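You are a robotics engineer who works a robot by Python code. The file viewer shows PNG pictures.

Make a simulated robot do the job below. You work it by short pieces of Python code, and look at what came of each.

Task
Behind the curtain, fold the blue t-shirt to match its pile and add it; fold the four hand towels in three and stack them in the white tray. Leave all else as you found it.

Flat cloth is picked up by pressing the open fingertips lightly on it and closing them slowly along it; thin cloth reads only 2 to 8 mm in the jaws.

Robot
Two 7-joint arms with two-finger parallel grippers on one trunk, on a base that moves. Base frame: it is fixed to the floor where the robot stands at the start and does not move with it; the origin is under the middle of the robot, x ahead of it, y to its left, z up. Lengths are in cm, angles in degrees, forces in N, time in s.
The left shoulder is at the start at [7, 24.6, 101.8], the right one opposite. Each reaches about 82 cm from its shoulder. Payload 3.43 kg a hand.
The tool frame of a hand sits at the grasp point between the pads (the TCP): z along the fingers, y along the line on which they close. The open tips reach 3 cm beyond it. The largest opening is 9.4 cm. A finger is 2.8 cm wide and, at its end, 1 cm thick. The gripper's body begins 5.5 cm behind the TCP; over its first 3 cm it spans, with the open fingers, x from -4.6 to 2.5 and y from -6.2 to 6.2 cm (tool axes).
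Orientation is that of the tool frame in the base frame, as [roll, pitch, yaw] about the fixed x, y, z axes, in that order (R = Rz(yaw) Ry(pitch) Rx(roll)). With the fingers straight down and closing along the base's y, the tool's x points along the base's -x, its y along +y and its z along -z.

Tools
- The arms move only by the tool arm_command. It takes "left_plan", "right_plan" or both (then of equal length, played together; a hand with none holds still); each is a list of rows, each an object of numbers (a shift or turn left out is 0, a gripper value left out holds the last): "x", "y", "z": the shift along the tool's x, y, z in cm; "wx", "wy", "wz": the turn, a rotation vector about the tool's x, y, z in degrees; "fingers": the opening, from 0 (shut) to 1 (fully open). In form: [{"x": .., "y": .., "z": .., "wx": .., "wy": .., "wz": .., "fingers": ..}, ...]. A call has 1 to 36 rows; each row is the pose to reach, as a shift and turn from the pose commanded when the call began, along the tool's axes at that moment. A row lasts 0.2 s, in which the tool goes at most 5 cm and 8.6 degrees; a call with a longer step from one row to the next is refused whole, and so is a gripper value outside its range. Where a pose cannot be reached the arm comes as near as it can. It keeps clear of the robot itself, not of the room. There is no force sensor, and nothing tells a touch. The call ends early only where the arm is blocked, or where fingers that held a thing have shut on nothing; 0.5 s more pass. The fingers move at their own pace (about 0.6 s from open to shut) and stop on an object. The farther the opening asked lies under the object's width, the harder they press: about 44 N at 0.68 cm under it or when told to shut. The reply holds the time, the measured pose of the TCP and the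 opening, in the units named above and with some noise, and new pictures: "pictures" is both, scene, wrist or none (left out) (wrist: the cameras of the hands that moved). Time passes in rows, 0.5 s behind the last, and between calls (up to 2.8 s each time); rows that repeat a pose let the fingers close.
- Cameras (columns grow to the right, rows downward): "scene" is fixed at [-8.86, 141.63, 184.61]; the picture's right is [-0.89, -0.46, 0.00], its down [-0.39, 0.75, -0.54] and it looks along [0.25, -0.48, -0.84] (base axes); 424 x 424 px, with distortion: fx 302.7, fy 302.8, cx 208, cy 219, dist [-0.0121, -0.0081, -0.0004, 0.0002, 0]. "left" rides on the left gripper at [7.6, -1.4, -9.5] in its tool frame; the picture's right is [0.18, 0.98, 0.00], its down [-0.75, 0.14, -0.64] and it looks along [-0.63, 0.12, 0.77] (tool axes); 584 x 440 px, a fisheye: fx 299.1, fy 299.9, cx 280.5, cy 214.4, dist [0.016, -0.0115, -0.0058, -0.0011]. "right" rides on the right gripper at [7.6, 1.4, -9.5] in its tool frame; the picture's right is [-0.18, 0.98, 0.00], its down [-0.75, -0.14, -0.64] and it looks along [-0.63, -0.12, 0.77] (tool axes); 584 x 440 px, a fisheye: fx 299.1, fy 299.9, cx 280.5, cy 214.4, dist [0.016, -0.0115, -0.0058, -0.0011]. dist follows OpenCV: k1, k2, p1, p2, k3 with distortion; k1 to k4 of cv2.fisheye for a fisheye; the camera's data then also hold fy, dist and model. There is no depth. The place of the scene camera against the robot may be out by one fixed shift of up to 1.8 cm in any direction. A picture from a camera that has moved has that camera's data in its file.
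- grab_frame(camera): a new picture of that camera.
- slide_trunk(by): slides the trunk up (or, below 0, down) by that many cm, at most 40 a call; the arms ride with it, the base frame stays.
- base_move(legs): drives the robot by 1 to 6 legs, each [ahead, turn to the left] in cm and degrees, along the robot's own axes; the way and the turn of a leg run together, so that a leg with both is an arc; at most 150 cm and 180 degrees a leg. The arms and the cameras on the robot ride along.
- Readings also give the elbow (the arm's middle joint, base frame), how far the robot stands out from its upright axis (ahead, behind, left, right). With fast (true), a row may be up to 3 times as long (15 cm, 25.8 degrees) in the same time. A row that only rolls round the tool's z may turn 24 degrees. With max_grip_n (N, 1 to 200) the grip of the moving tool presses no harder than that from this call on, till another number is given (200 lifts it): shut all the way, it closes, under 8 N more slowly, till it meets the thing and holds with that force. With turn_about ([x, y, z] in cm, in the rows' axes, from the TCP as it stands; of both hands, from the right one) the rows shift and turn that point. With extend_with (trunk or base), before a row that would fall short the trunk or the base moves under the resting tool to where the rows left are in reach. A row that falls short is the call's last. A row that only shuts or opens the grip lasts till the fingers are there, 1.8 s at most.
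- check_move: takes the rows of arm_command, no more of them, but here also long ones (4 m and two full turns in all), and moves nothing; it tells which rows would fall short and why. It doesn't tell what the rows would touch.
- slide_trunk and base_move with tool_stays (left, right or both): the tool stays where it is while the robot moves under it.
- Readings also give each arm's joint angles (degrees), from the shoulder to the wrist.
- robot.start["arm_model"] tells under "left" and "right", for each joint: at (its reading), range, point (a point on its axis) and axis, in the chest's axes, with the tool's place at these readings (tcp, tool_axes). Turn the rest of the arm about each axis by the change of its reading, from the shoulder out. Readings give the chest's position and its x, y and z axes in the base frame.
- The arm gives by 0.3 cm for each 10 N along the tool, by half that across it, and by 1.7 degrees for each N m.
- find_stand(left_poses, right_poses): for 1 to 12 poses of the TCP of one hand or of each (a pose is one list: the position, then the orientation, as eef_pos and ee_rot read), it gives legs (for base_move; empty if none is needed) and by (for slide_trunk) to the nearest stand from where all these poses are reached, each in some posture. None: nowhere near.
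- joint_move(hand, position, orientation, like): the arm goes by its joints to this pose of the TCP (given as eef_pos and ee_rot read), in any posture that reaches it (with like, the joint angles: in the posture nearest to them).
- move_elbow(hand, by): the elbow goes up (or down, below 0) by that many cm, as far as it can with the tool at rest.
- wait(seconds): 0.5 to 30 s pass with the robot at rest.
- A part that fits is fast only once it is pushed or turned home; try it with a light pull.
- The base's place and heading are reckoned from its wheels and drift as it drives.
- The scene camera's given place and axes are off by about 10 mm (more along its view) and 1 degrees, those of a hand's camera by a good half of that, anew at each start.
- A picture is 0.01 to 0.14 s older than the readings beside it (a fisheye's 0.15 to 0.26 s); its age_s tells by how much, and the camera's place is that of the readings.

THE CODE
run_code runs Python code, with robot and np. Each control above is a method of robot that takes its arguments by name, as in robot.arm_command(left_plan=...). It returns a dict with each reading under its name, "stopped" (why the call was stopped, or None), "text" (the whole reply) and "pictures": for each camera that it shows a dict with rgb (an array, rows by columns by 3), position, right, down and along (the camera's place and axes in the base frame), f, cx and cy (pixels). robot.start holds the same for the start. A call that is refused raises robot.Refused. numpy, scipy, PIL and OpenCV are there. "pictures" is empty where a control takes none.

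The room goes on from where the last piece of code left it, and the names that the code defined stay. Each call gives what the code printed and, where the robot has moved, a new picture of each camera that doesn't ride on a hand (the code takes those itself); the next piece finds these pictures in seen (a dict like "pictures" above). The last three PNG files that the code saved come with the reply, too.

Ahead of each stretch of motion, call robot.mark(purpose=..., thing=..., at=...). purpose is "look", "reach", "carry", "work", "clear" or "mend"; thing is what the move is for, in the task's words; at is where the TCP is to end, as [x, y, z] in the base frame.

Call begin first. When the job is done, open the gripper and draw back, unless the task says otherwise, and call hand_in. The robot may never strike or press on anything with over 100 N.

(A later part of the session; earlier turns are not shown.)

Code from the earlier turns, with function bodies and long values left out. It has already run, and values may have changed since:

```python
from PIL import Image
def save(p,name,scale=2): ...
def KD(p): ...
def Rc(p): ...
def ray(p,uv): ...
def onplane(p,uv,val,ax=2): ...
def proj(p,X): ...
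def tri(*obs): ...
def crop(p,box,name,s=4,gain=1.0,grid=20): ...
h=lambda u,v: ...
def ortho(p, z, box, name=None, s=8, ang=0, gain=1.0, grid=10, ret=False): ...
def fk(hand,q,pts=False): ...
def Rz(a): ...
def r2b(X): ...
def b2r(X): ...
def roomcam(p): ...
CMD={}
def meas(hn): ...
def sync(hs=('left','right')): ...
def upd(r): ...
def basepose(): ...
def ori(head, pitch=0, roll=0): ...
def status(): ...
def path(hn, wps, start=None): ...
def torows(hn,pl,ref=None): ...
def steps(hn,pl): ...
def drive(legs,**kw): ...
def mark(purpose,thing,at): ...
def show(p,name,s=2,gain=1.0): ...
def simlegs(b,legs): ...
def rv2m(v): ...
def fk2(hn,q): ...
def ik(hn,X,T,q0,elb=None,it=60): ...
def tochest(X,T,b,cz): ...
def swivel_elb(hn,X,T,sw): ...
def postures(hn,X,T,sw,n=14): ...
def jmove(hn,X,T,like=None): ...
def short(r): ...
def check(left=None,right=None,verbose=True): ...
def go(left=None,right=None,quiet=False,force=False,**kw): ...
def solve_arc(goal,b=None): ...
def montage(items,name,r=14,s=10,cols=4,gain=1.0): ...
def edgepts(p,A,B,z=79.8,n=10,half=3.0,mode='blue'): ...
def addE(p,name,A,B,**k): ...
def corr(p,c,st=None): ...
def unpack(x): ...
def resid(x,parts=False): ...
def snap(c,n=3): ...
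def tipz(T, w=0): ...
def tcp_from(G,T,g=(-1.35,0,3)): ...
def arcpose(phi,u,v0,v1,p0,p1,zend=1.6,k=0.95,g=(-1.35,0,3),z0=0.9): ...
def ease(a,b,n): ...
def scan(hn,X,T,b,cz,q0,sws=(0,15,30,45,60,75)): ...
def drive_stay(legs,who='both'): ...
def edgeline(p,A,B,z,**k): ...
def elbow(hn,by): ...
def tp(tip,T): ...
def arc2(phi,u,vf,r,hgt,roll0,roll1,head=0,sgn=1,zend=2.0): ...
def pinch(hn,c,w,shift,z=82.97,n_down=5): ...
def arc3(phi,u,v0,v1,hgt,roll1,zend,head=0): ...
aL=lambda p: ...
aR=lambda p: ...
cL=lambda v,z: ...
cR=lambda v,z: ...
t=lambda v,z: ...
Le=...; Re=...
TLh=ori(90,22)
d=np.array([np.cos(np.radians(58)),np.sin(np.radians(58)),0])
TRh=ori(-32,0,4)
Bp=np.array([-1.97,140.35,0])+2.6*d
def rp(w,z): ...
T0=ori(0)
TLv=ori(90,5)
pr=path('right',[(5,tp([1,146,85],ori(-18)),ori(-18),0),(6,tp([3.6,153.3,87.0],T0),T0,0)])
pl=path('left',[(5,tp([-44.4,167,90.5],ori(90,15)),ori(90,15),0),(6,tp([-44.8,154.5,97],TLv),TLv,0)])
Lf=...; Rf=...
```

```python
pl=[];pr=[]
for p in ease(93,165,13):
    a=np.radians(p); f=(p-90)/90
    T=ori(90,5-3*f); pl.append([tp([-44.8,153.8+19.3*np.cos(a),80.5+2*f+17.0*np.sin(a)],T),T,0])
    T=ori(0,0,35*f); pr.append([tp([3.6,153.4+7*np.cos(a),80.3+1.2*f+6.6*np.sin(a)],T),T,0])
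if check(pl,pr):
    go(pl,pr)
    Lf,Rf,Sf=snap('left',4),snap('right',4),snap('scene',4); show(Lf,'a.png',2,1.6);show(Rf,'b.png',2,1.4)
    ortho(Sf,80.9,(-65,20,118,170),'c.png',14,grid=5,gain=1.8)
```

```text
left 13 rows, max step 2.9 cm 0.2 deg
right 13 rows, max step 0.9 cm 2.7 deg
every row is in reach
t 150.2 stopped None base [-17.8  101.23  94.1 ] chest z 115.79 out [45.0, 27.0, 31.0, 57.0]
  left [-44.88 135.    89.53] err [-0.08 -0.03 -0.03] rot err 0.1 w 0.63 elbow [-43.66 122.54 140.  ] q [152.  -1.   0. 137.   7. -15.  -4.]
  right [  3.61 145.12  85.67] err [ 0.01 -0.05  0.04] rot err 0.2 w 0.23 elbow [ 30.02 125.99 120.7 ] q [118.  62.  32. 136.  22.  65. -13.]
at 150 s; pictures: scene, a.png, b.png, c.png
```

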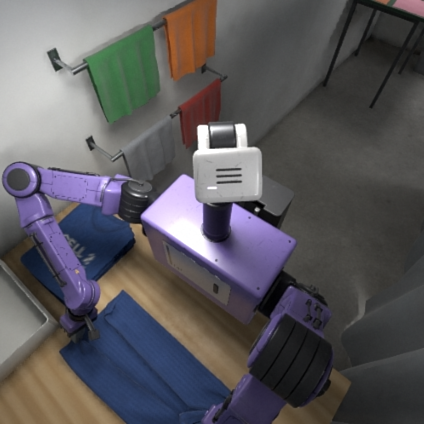

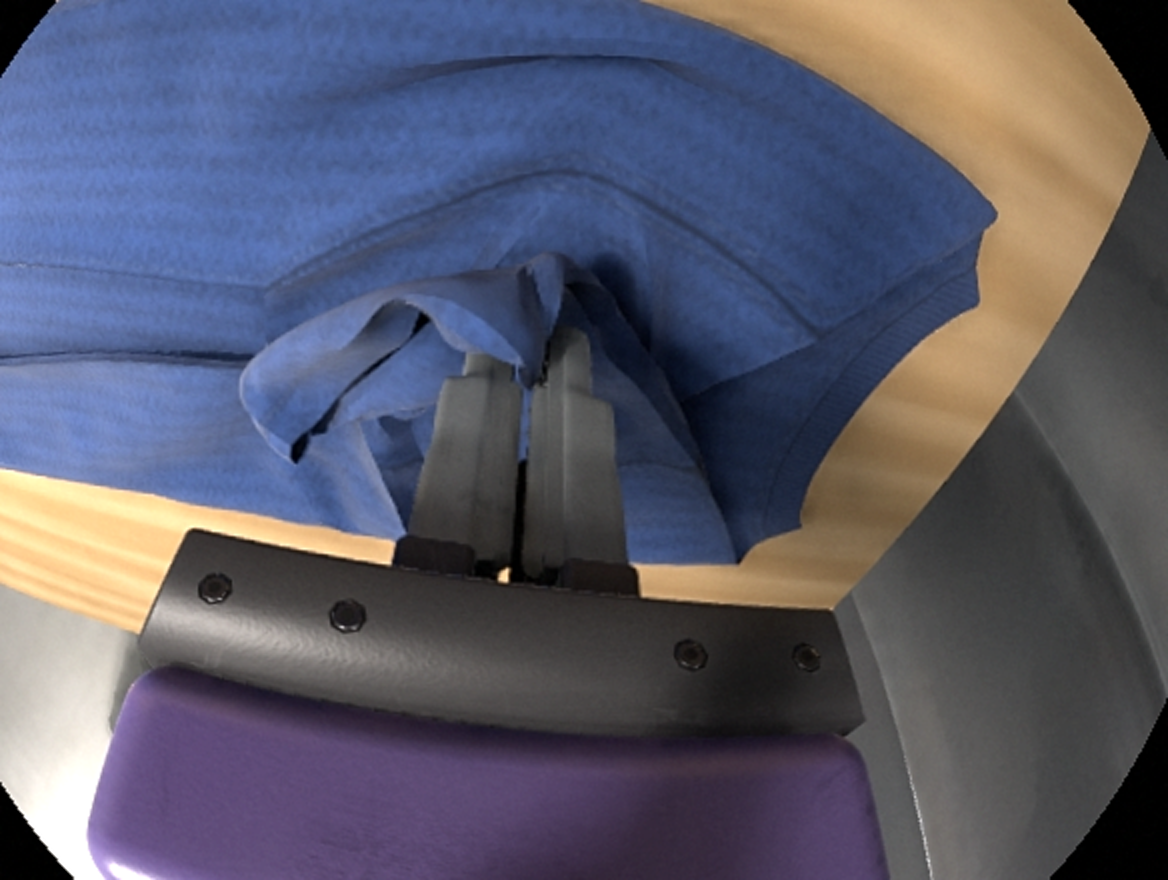

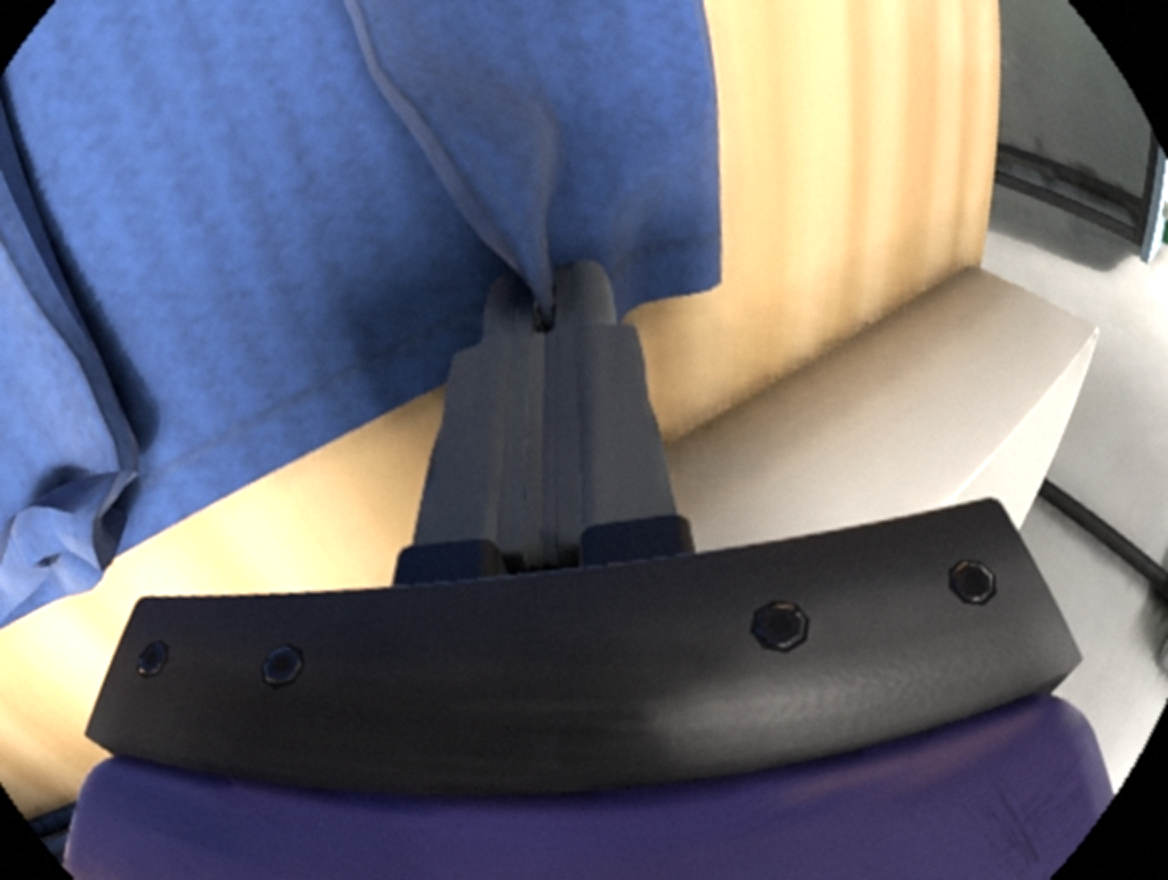

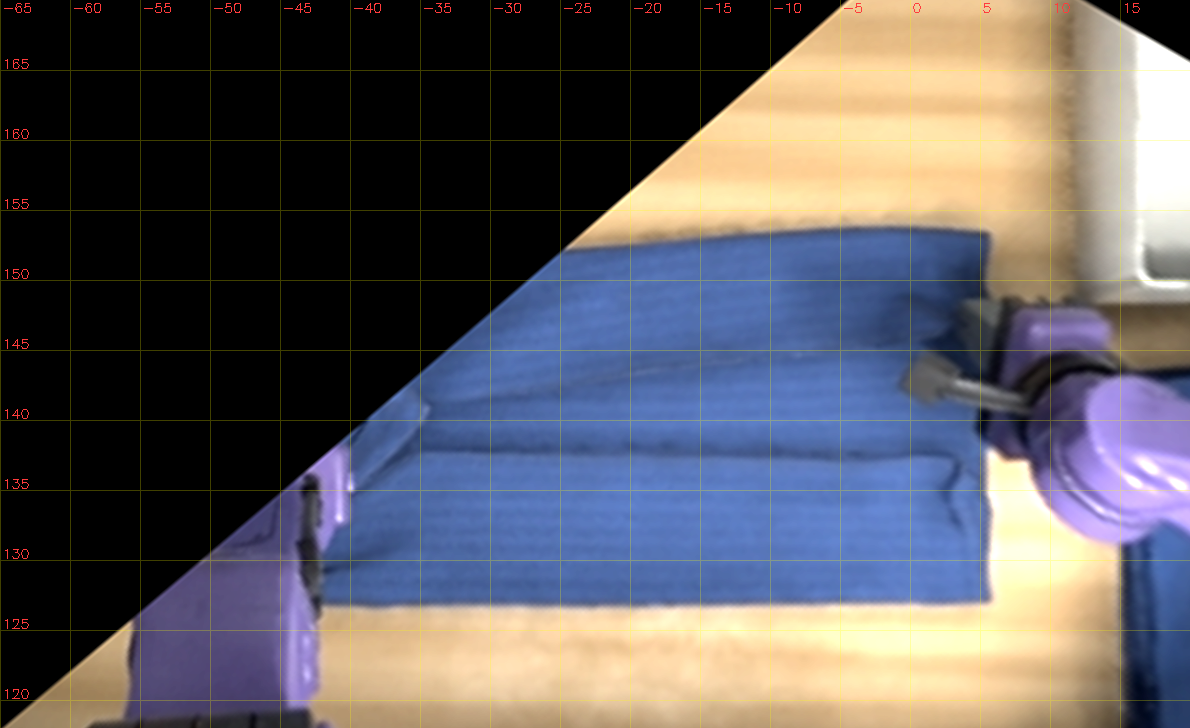

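```python
ortho(Lf,81.2,(-66,-15,120,162),'c.png',22,grid=5,gain=1.8)
print(onplane(Lf,[h(100,482),h(250,515),h(380,538),h(660,564),h(740,563)],81.2))
```

```text
[[-22.05 151.45  81.2 ]
 [-32.23 151.4   81.2 ]
 [-39.48 151.35  81.2 ]
 [-54.06 150.4   81.2 ]
 [-58.42 149.63  81.2 ]]
at 150 s; pictures: c.png
```

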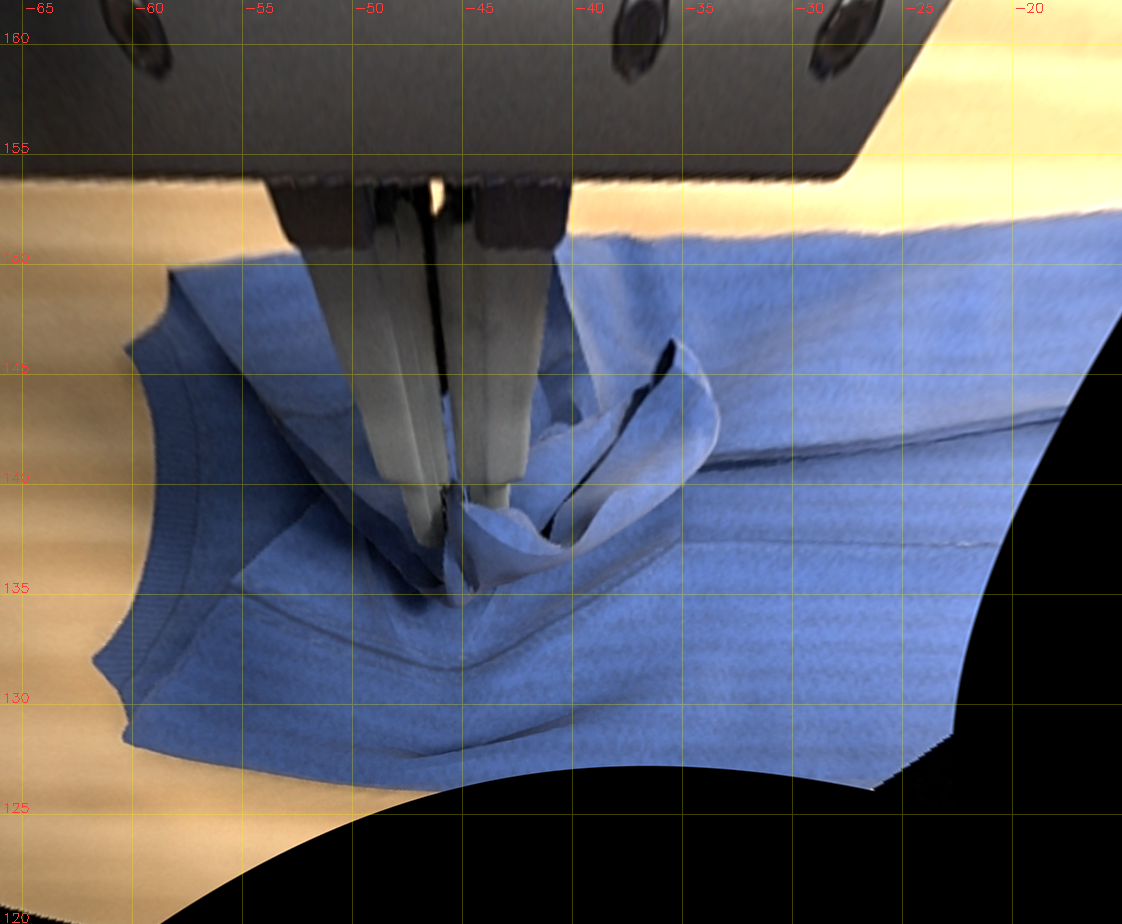

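```python
T=ori(90,10); T2=ori(90,14)
pl=path('left',[(6,tp([-45.3,149,94],T),T,0),(5,tp([-45.3,142.5,89.5],T2),T2,0),(4,tp([-45.3,139.3,85],T2),T2,0)])
go(pl)
Lf,Sf=snap('left',4),snap('scene',4); show(Lf,'a.png',2,1.6)
ortho(Lf,81.2,(-66,-15,120,162),'b.png',22,grid=5,gain=1.8)
ortho(Sf,80.9,(-65,20,118,170),'c.png',14,grid=5,gain=1.8);
```

```text
t 153.8 stopped None base [-17.8  101.23  94.1 ] chest z 115.79 out [45.0, 27.0, 31.0, 57.0]
  left [-45.36 138.56  87.88] err [-0.06 -0.01 -0.03] rot err 0.1 w 0.63 elbow [-45.24 124.43 138.5 ] q [147.   2.  -0. 136.   2.   3.  -9.]
  right [  3.62 145.14  85.65] err [ 0.02 -0.03  0.02] rot err 0.2 w 0.23 elbow [ 29.92 125.96 120.7 ] q [118.  62.  32. 136.  22.  65. -13.]
at 154 s; pictures: scene, a.png, b.png, c.png
```

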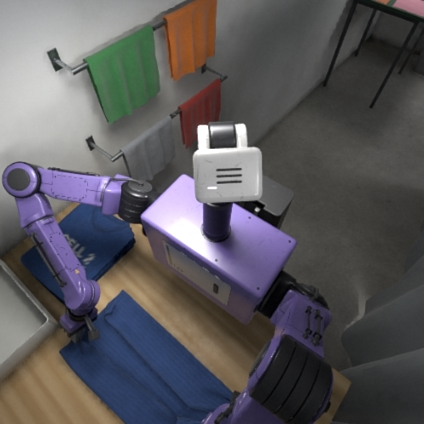

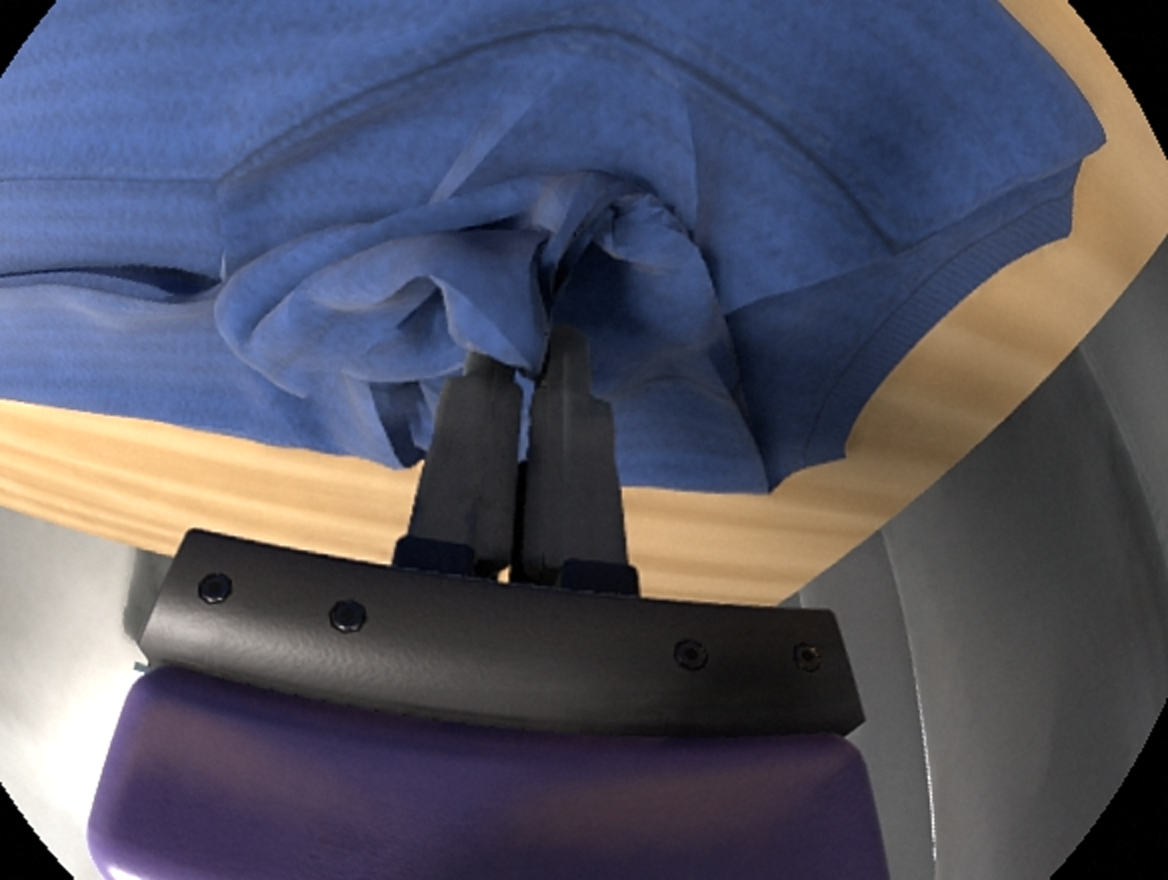

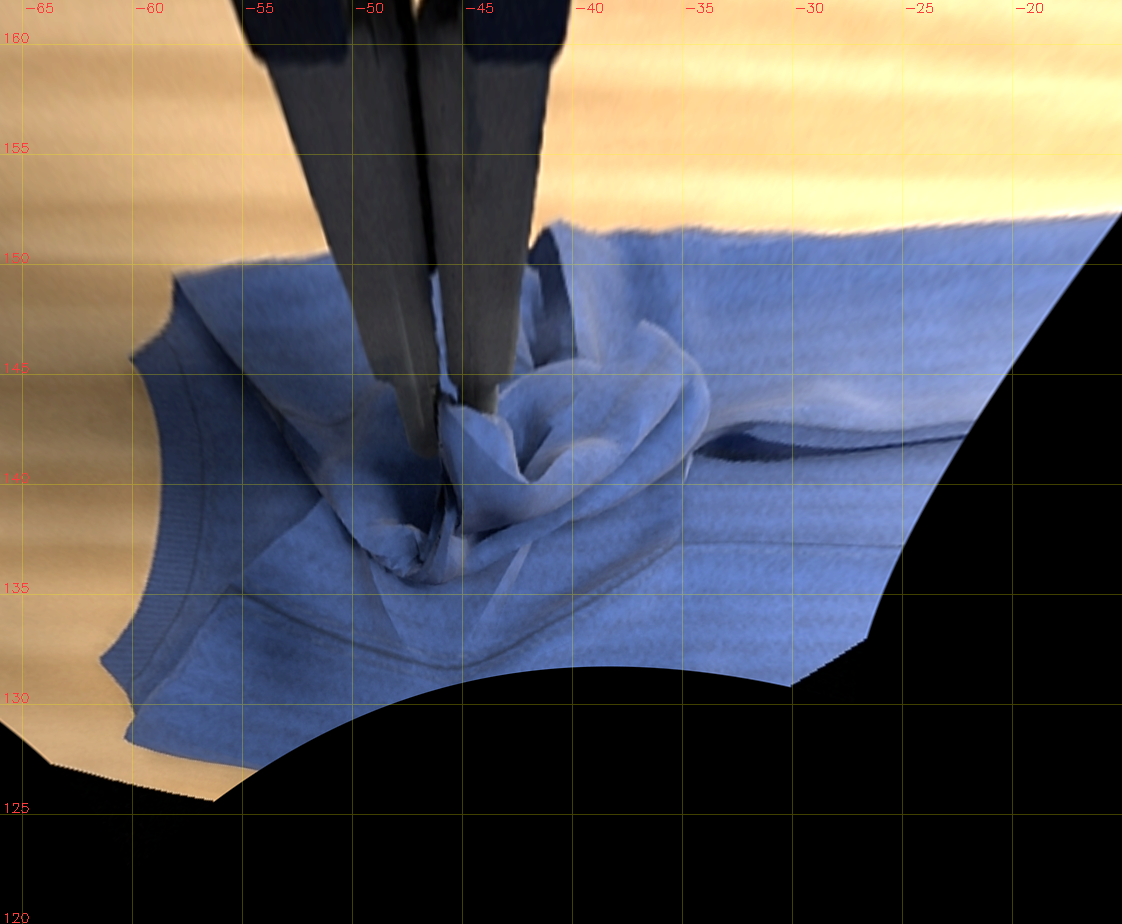

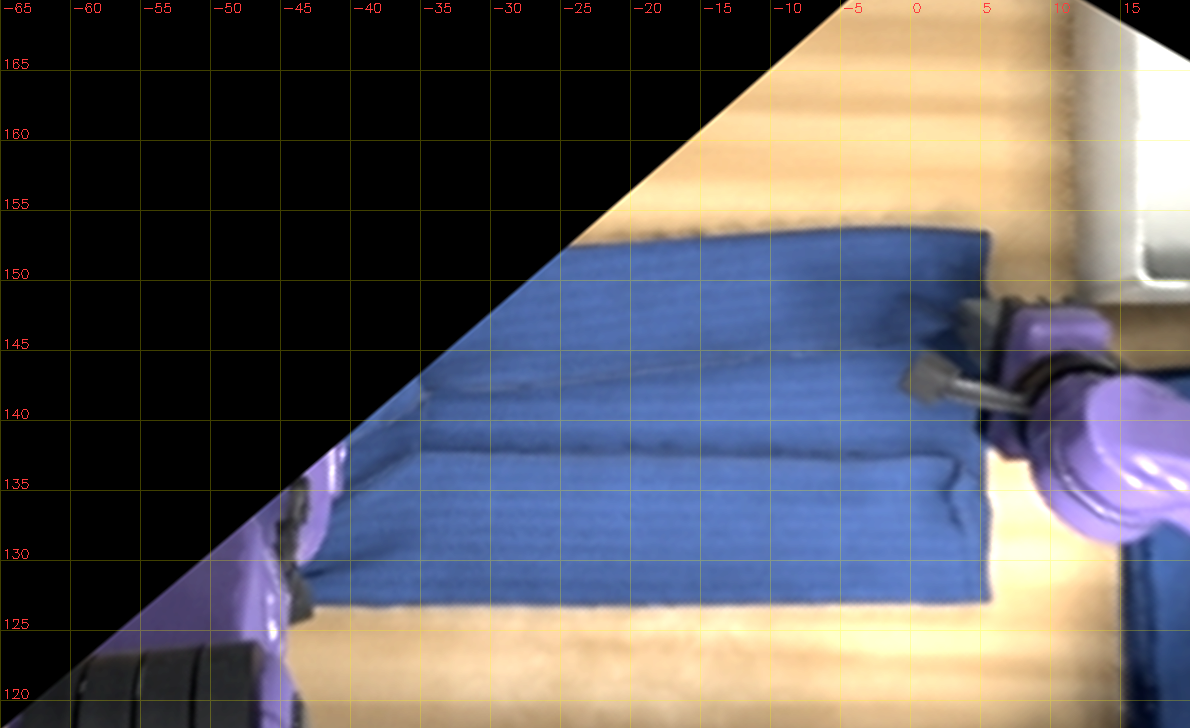

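```python
T=ori(90,6); T2=ori(90,-2); TR=ori(0,0,38)
pl=path('left',[(4,tp([-45.3,137.5,89.5],T),T,0),(5,tp([-45.5,133.4,86],T2),T2,0),(3,tp([-45.5,132.4,82.8],T2),T2,0),(3,None,None,3.5),(3,[-45.5,132,91],T2,4),(8,[-37,137,101],ori(85,-18),4)])
pr=path('right',[(8,None,None,0),(4,tp([3.6,146.3,81.6],TR),TR,0),(3,tp([3.6,146.0,82.3],TR),TR,2.2),(3,tp([3.6,143.5,86],ori(0,0,25)),ori(0,0,25),3),(8,[1,147,97],ori(-55,0),4)])
if check(pl,pr):
    go(pl,pr)
    Lg,Rg,Sg=snap('left',5),snap('right',4),snap('scene',4); show(Lg,'a.png',2,1.6);show(Rg,'b.png',2,1.3)
    a=ortho(Lg,81.2,(-68,17,118,160),None,15,grid=5,gain=1.6); b_=ortho(Sg,81,(-68,17,118,160),None,15,grid=5,gain=1.8)
    Image.fromarray(np.vstack([a,b_])).save('c.png')
```

```text
left 26 rows, max step 2.3 cm 2.1 deg
right 26 rows, max step 1.8 cm 7.5 deg
every row is in reach
t 159.5 stopped None base [-17.8  101.23  94.1 ] chest z 115.79 out [54.0, 27.0, 31.0, 55.0]
  left [-37.08 136.97 100.97] err [-0.08 -0.03 -0.03] rot err 0.2 w 3.83 elbow [-39.2  118.46 142.  ] q [162.  -8.  12. 119.  25. -70.  20.]
  right [  1.04 146.99  97.08] err [ 0.04 -0.01  0.08] rot err 0.3 w 3.86 elbow [ 27.21 127.89 125.  ] q [125.  54.  51. 118.  78.  87.  -2.]
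at 160 s; pictures: scene, a.png, b.png, c.png
```

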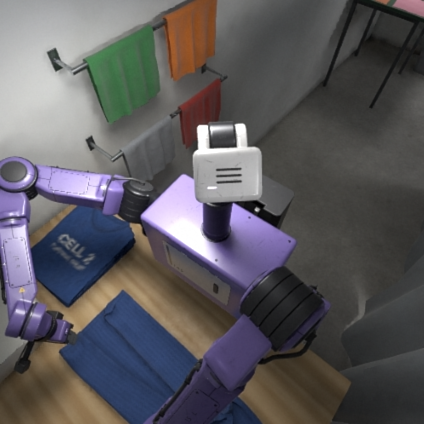

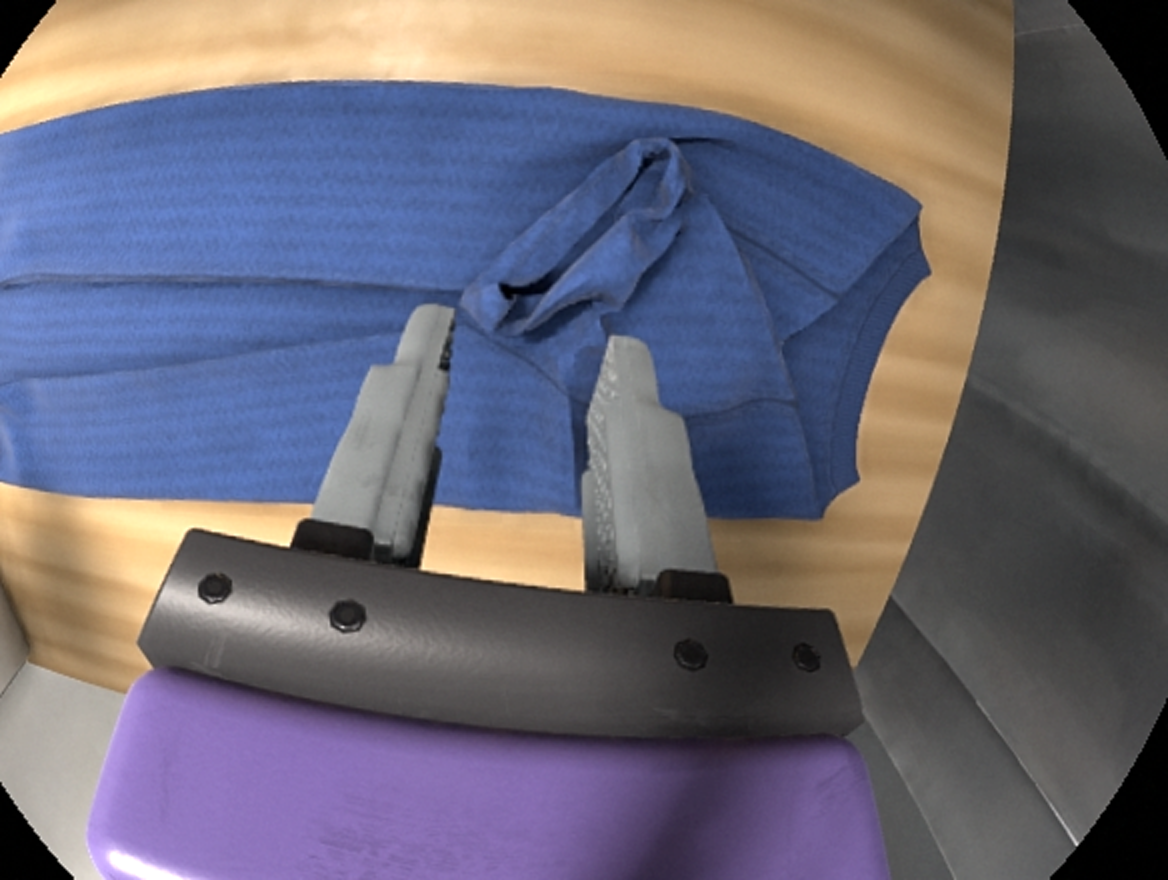

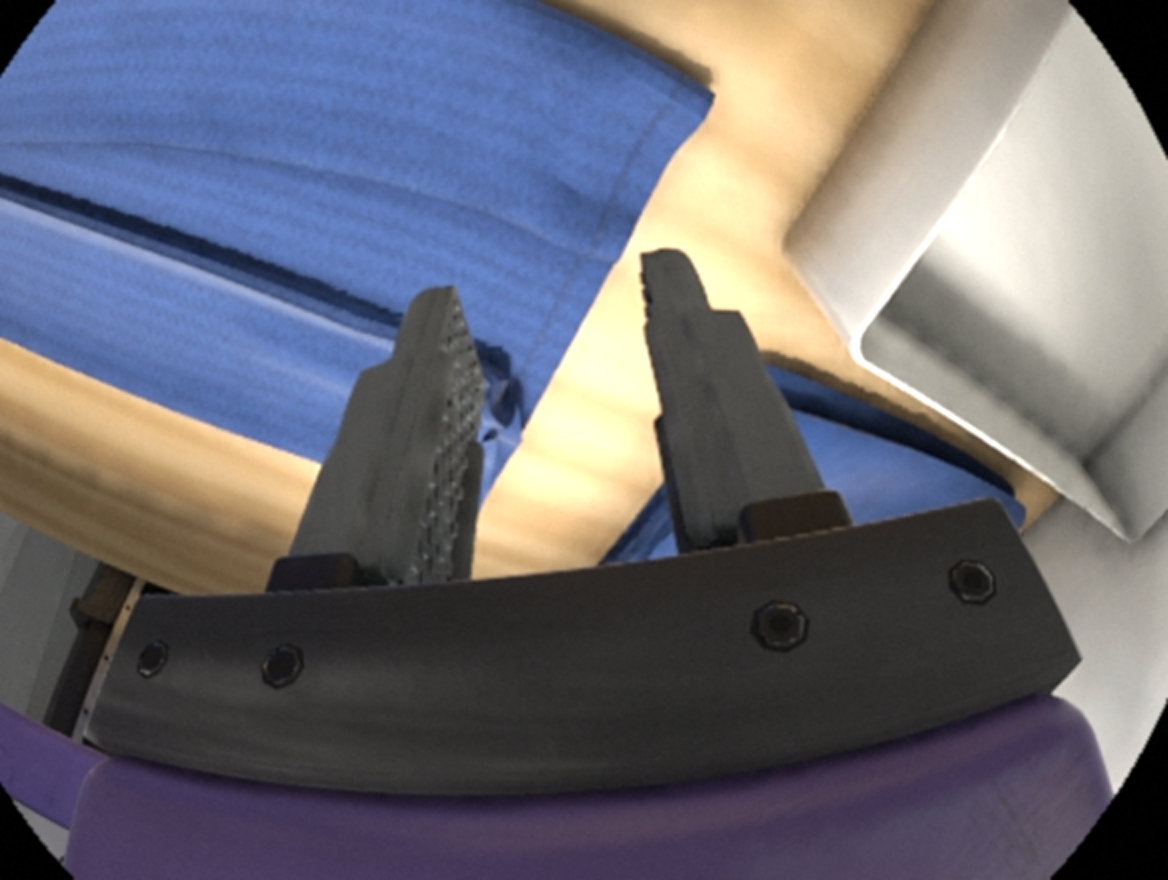

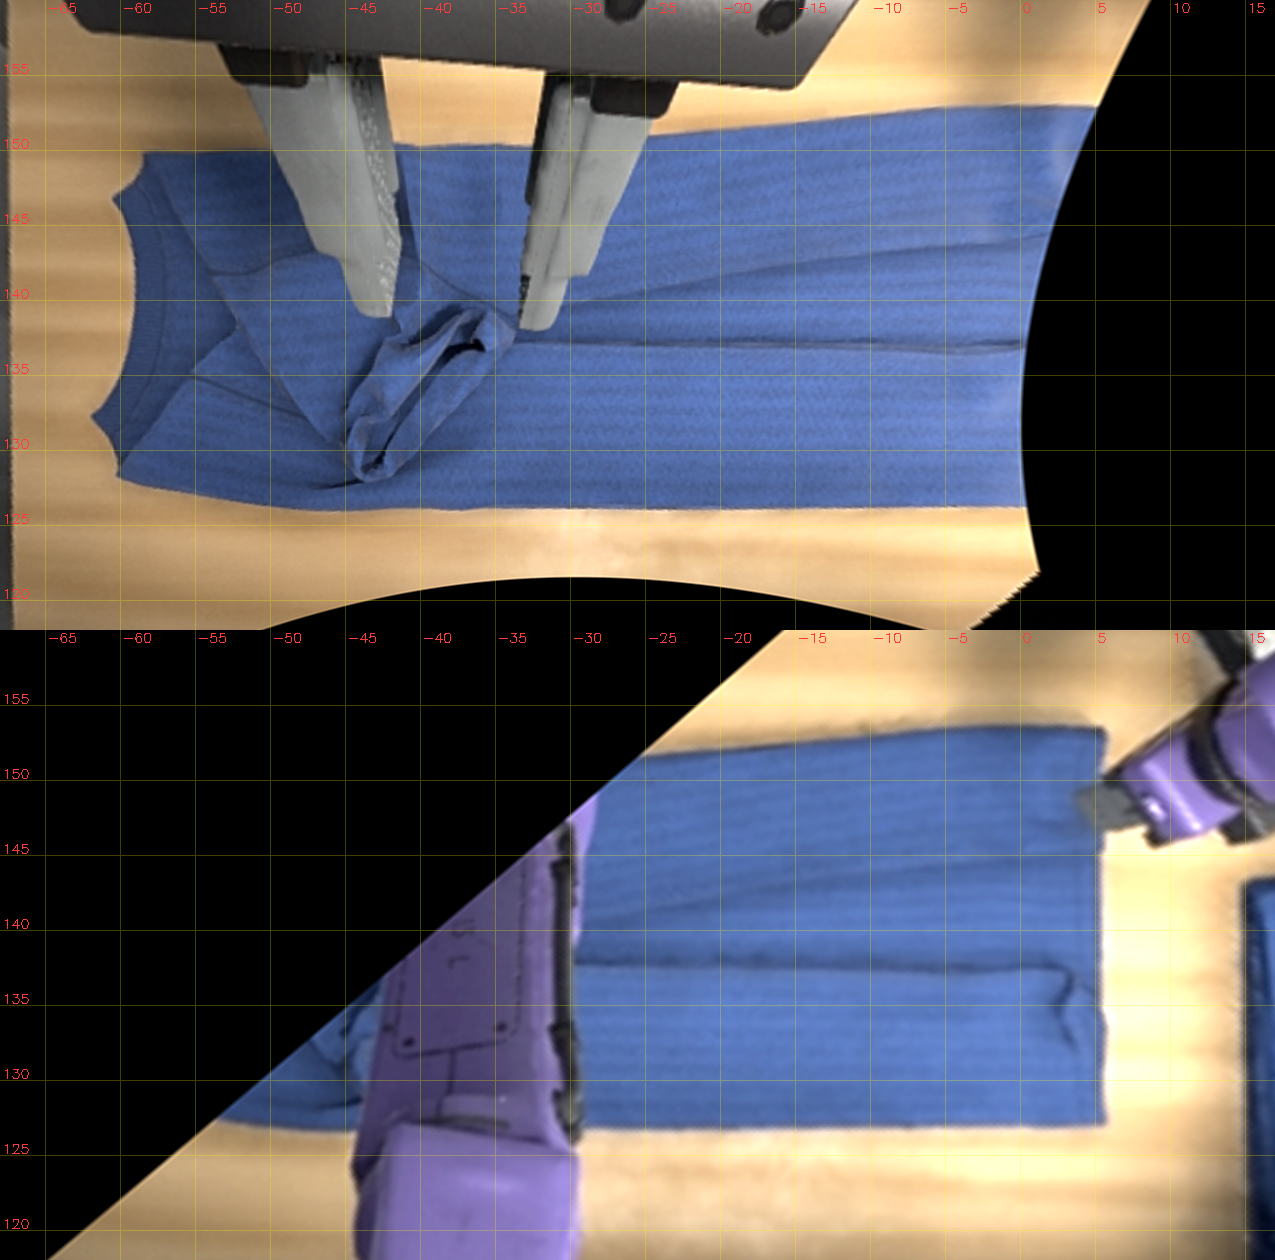

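```python
crop(Lg,(215,55,385,215),'a.png',8,1.7,10)
crop(Sg,(180,380,260,424),'b.png',12,2.2,10)
for uv in[(247,153),(255,146),(328,78),(300,150)]: print(uv,onplane(Lg,[uv],82.5))
```

```text
(247, 153) [[-35.62 137.65  82.5 ]]
(255, 146) [[-36.38 136.85  82.5 ]]
(328, 78) [[-42.98 129.09  82.5 ]]
(300, 150) [[-41.04 136.84  82.5 ]]
at 160 s; pictures: a.png, b.png
```

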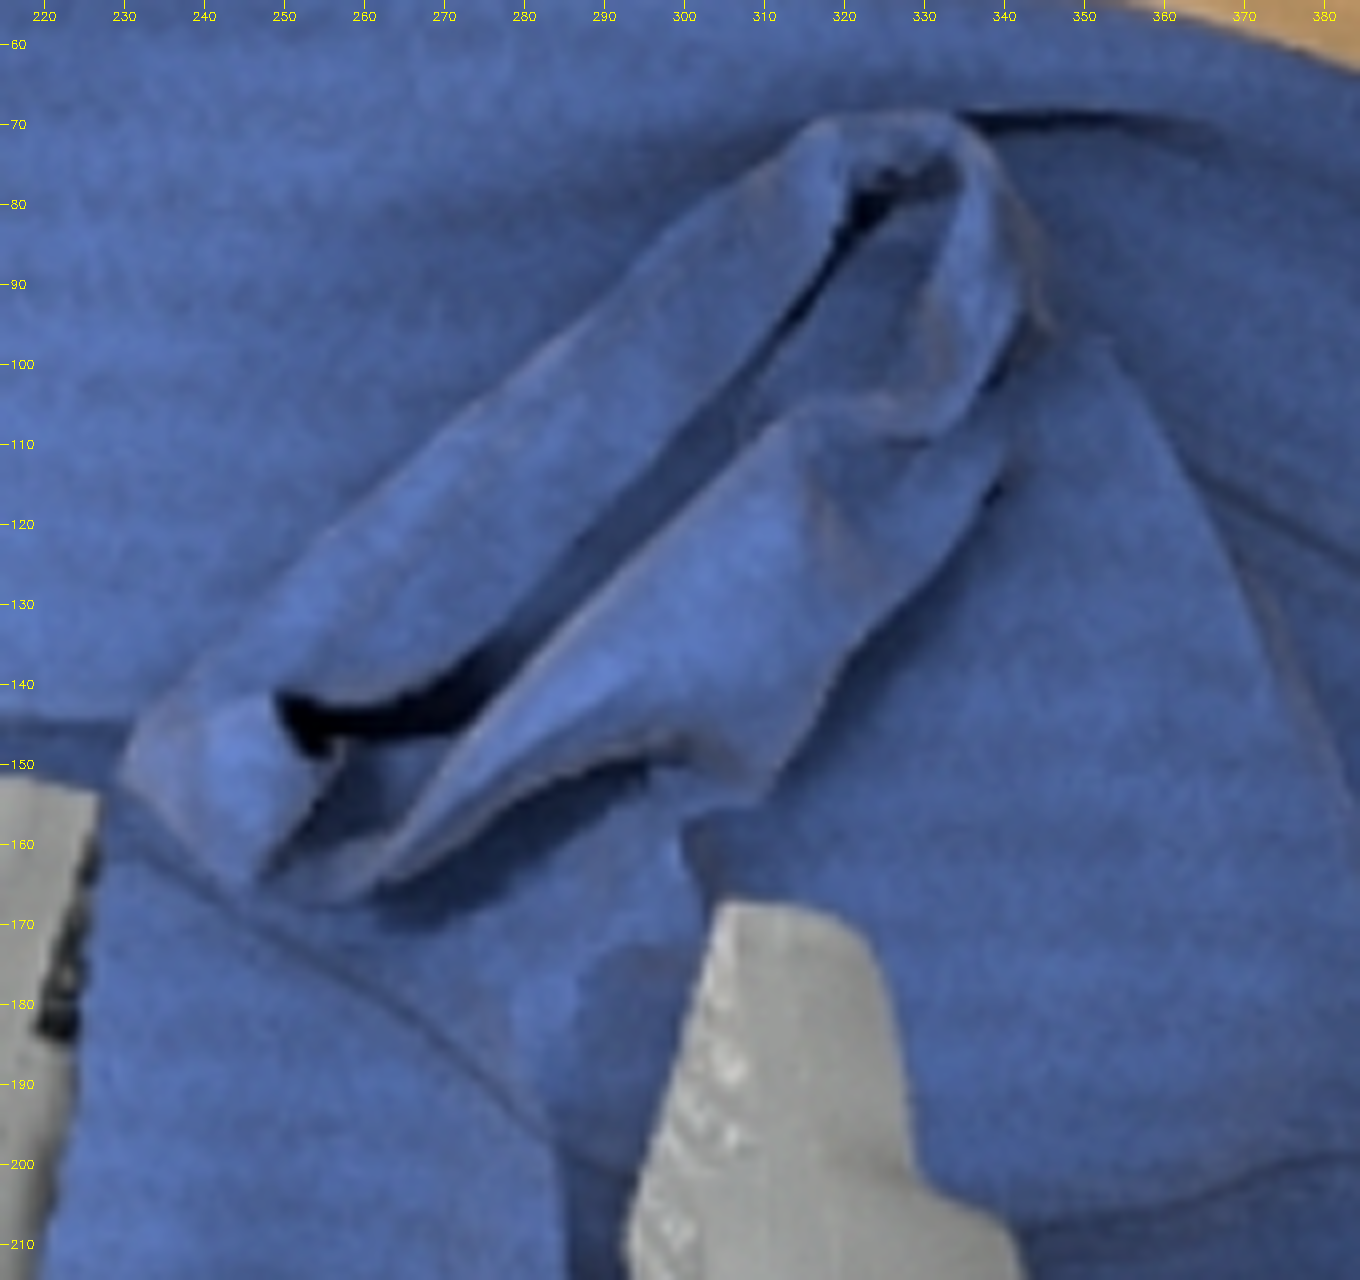

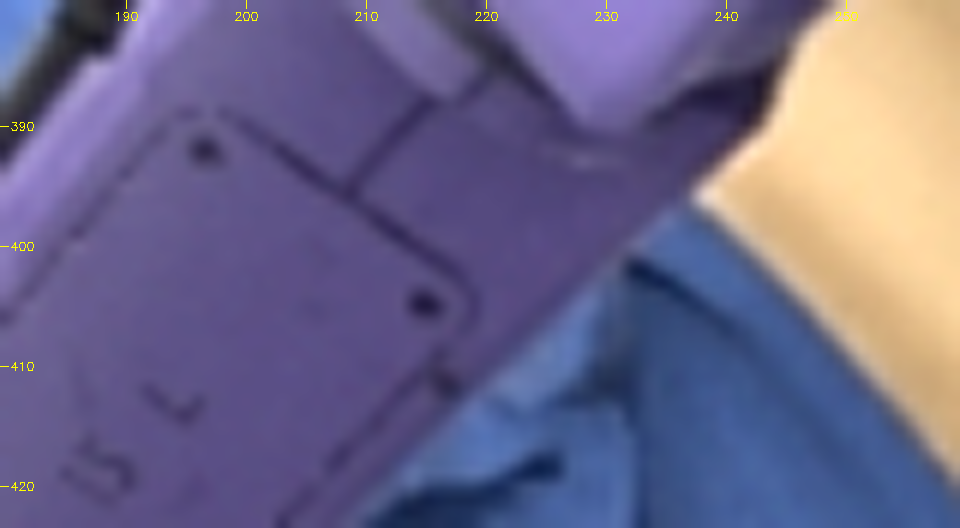

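```python
TL=ori(90,-12); TR=ori(-90,0)
cL=lambda z:tcp_from([-29,132,z],TL); cR=lambda v,z:np.array([-30,v,z+3])
pl=path('left',[(10,cL(84),TL,8),(3,cL(81),TL,8),(2,cL(80.15),TL,8),(1,None,None,None),(10,None,None,None)])
pr=path('right',[(5,[-16,148,94],ori(-75),7),(5,cR(145.6,84),TR,9.4),(3,cR(145.6,81),TR,9.4),(2,cR(145.6,80.33),TR,9.4),(1,None,None,None),(10,cR(152.4,80.33),TR,9.4)])
if check(pl,pr):
    mark('mend','blue t-shirt',cR(152.4,80.3))
    go(pl,pr)
    Lh,Rh,Sh=snap('left',4),snap('right',4),snap('scene',4); show(Lh,'a.png',2,1.6);show(Rh,'b.png',2,1.3)
    a=ortho(Rh,81.2,(-68,17,118,162),None,15,grid=5,gain=1.4); b_=ortho(Sh,81,(-68,17,118,162),None,15,grid=5,gain=1.8)
    Image.fromarray(np.vstack([a,b_])).save('c.png')
```

```text
left 26 rows, max step 2.3 cm 0.8 deg
right 26 rows, max step 4.0 cm 4.0 deg
every row is in reach
t 165.2 stopped None base [-17.79 101.23  94.1 ] chest z 115.84 out [62.0, 27.0, 31.0, 31.0]
  left [-29.1  131.36  83.59] err [-0.1   0.06  0.22] rot err 0.4 w 8.02 elbow [-35.54 127.75 134.2 ] q [137. -16.  23. 124.   5. -26.  31.]
  right [-29.96 152.13  83.54] err [ 0.04 -0.27  0.21] rot err 0.2 w 9.37 elbow [ -2.26 137.78 114.6 ] q [90. -8. 63. 59. 82. 80. 45.]
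at 165 s; pictures: scene, a.png, b.png, c.png
```

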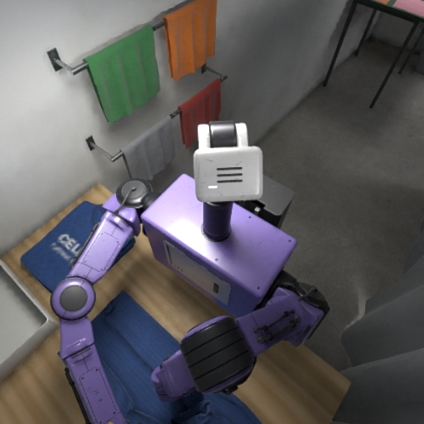

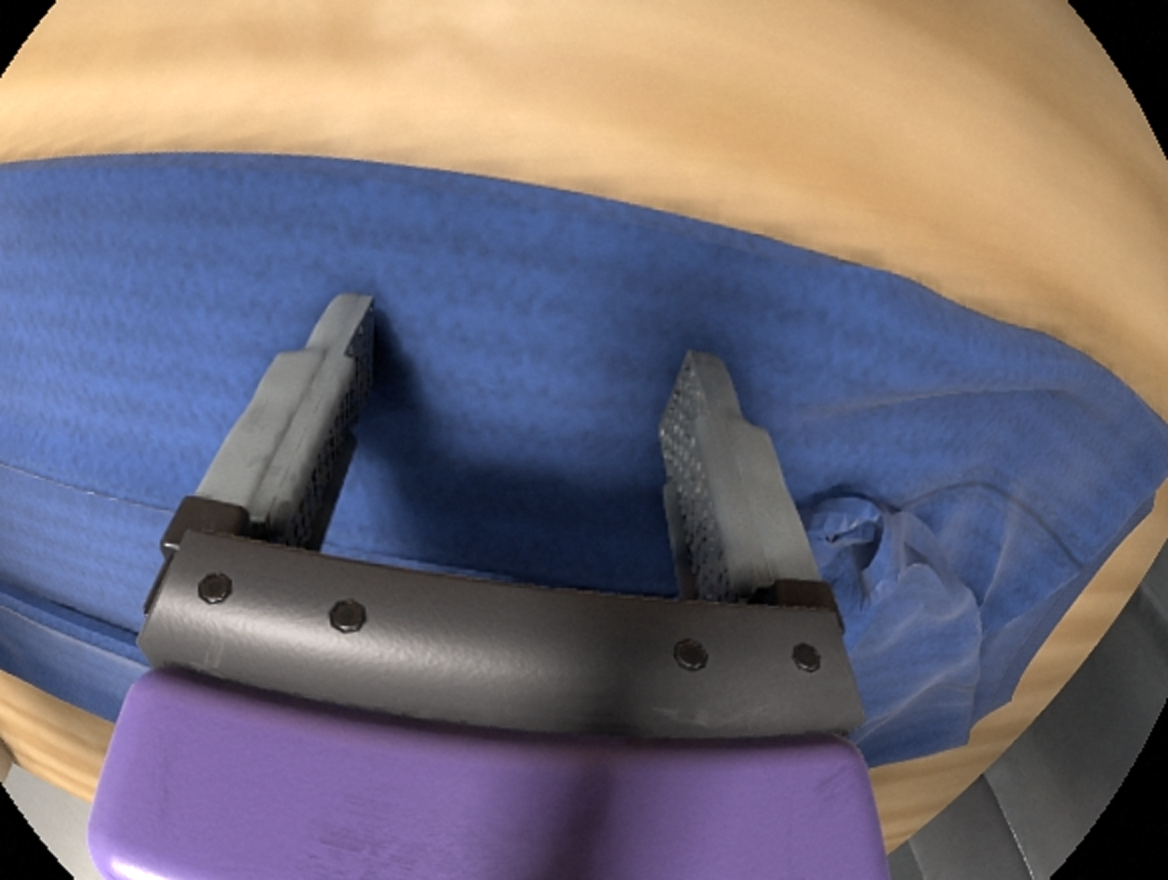

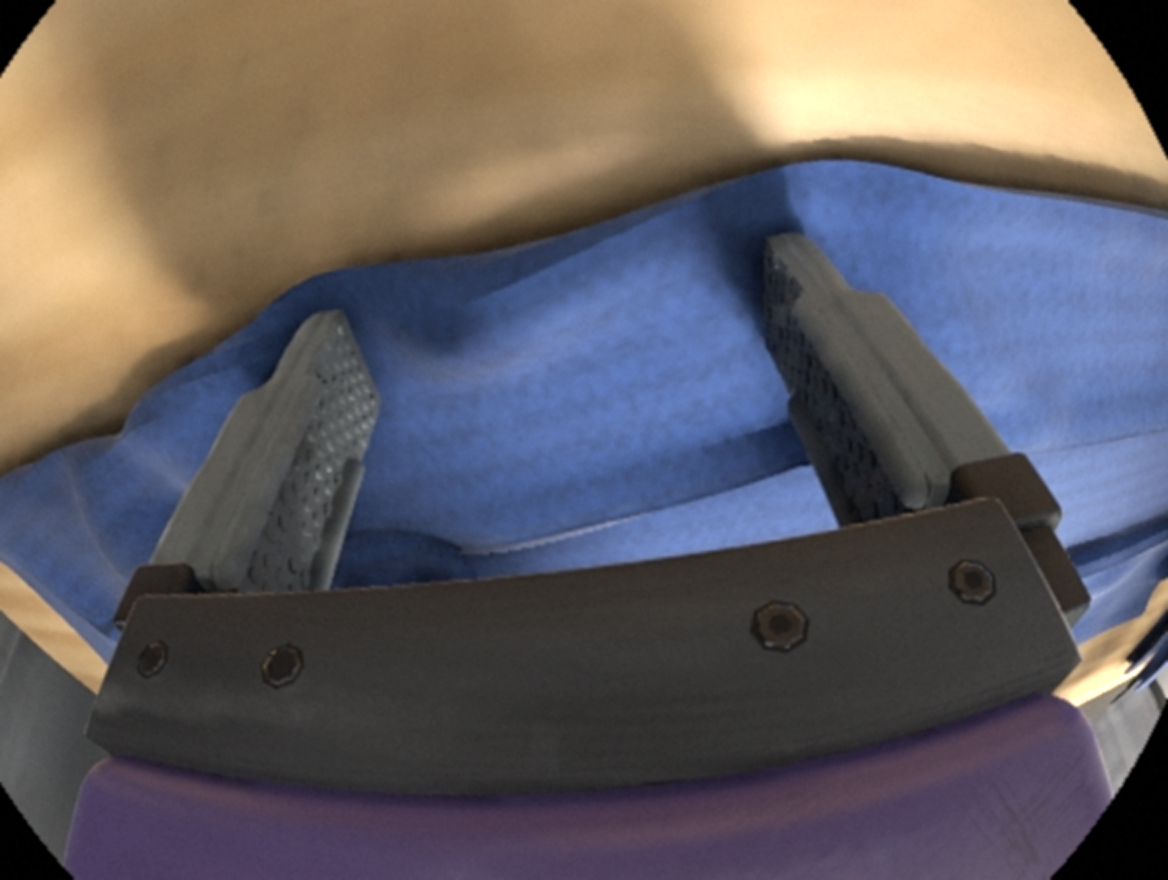

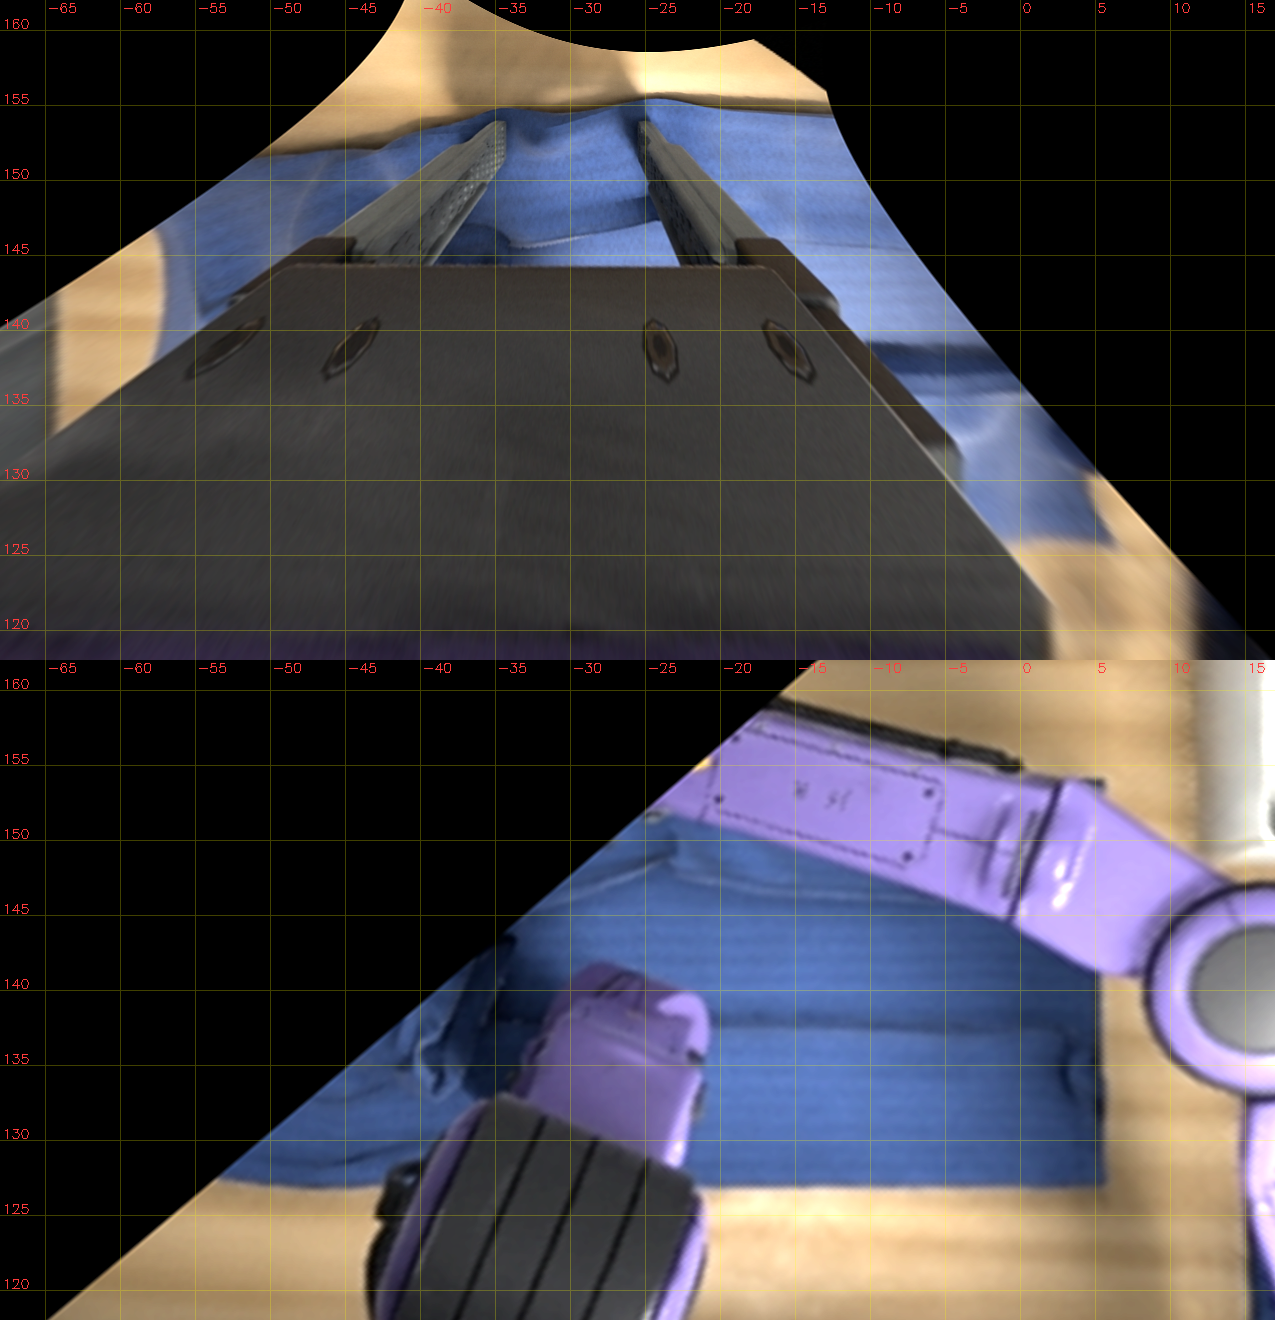

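```python
TL=ori(90,-8); TRt=ori(-90,0,-30)
pl=path('left',[(3,CMD['left'][0]+[0,0,5],None,8),(8,[-50,141,96],TL,2),(7,[-52,146,91],TL,0)])
pr=path('right',[(3,CMD['right'][0]+[0,0,5],None,9),(7,[-22,141,93],ori(-90,0,-15),4),(8,tp([-44,133,87],TRt),TRt,0)])
if check(pl,pr):
    go(pl,pr)
    Lh,Rh=snap('left',4),snap('right',4); show(Lh,'a.png',2,1.6);show(Rh,'b.png',2,1.3)
    a=ortho(Lh,81.2,(-68,-18,120,160),None,16,grid=5,gain=1.7); b_=ortho(Rh,81,(-68,-18,120,160),None,16,grid=5,gain=1.5)
    Image.fromarray(np.hstack([a,b_])).save('c.png')
```

```text
left 18 rows, max step 4.2 cm 0.5 deg
right 18 rows, max step 4.5 cm 2.1 deg
every row is in reach
t 169.4 stopped None base [-17.8  101.23  94.1 ] chest z 115.84 out [55.0, 27.0, 36.0, 31.0]
  left [-52.05 146.05  90.93] err [-0.05  0.05 -0.07] rot err 0.2 w 0.0 elbow [-50.64 126.85 135.1 ] q [139.  12.  -1. 103.  -1. -52.  12.]
  right [-42.48 132.92  89.67] err [ 0.02 -0.08  0.07] rot err 0.2 w 0.0 elbow [ -0.79 138.11 114.1 ] q [88. -4. 76. 95. 62. 56. 94.]
at 169 s; pictures: scene, a.png, b.png, c.png
```

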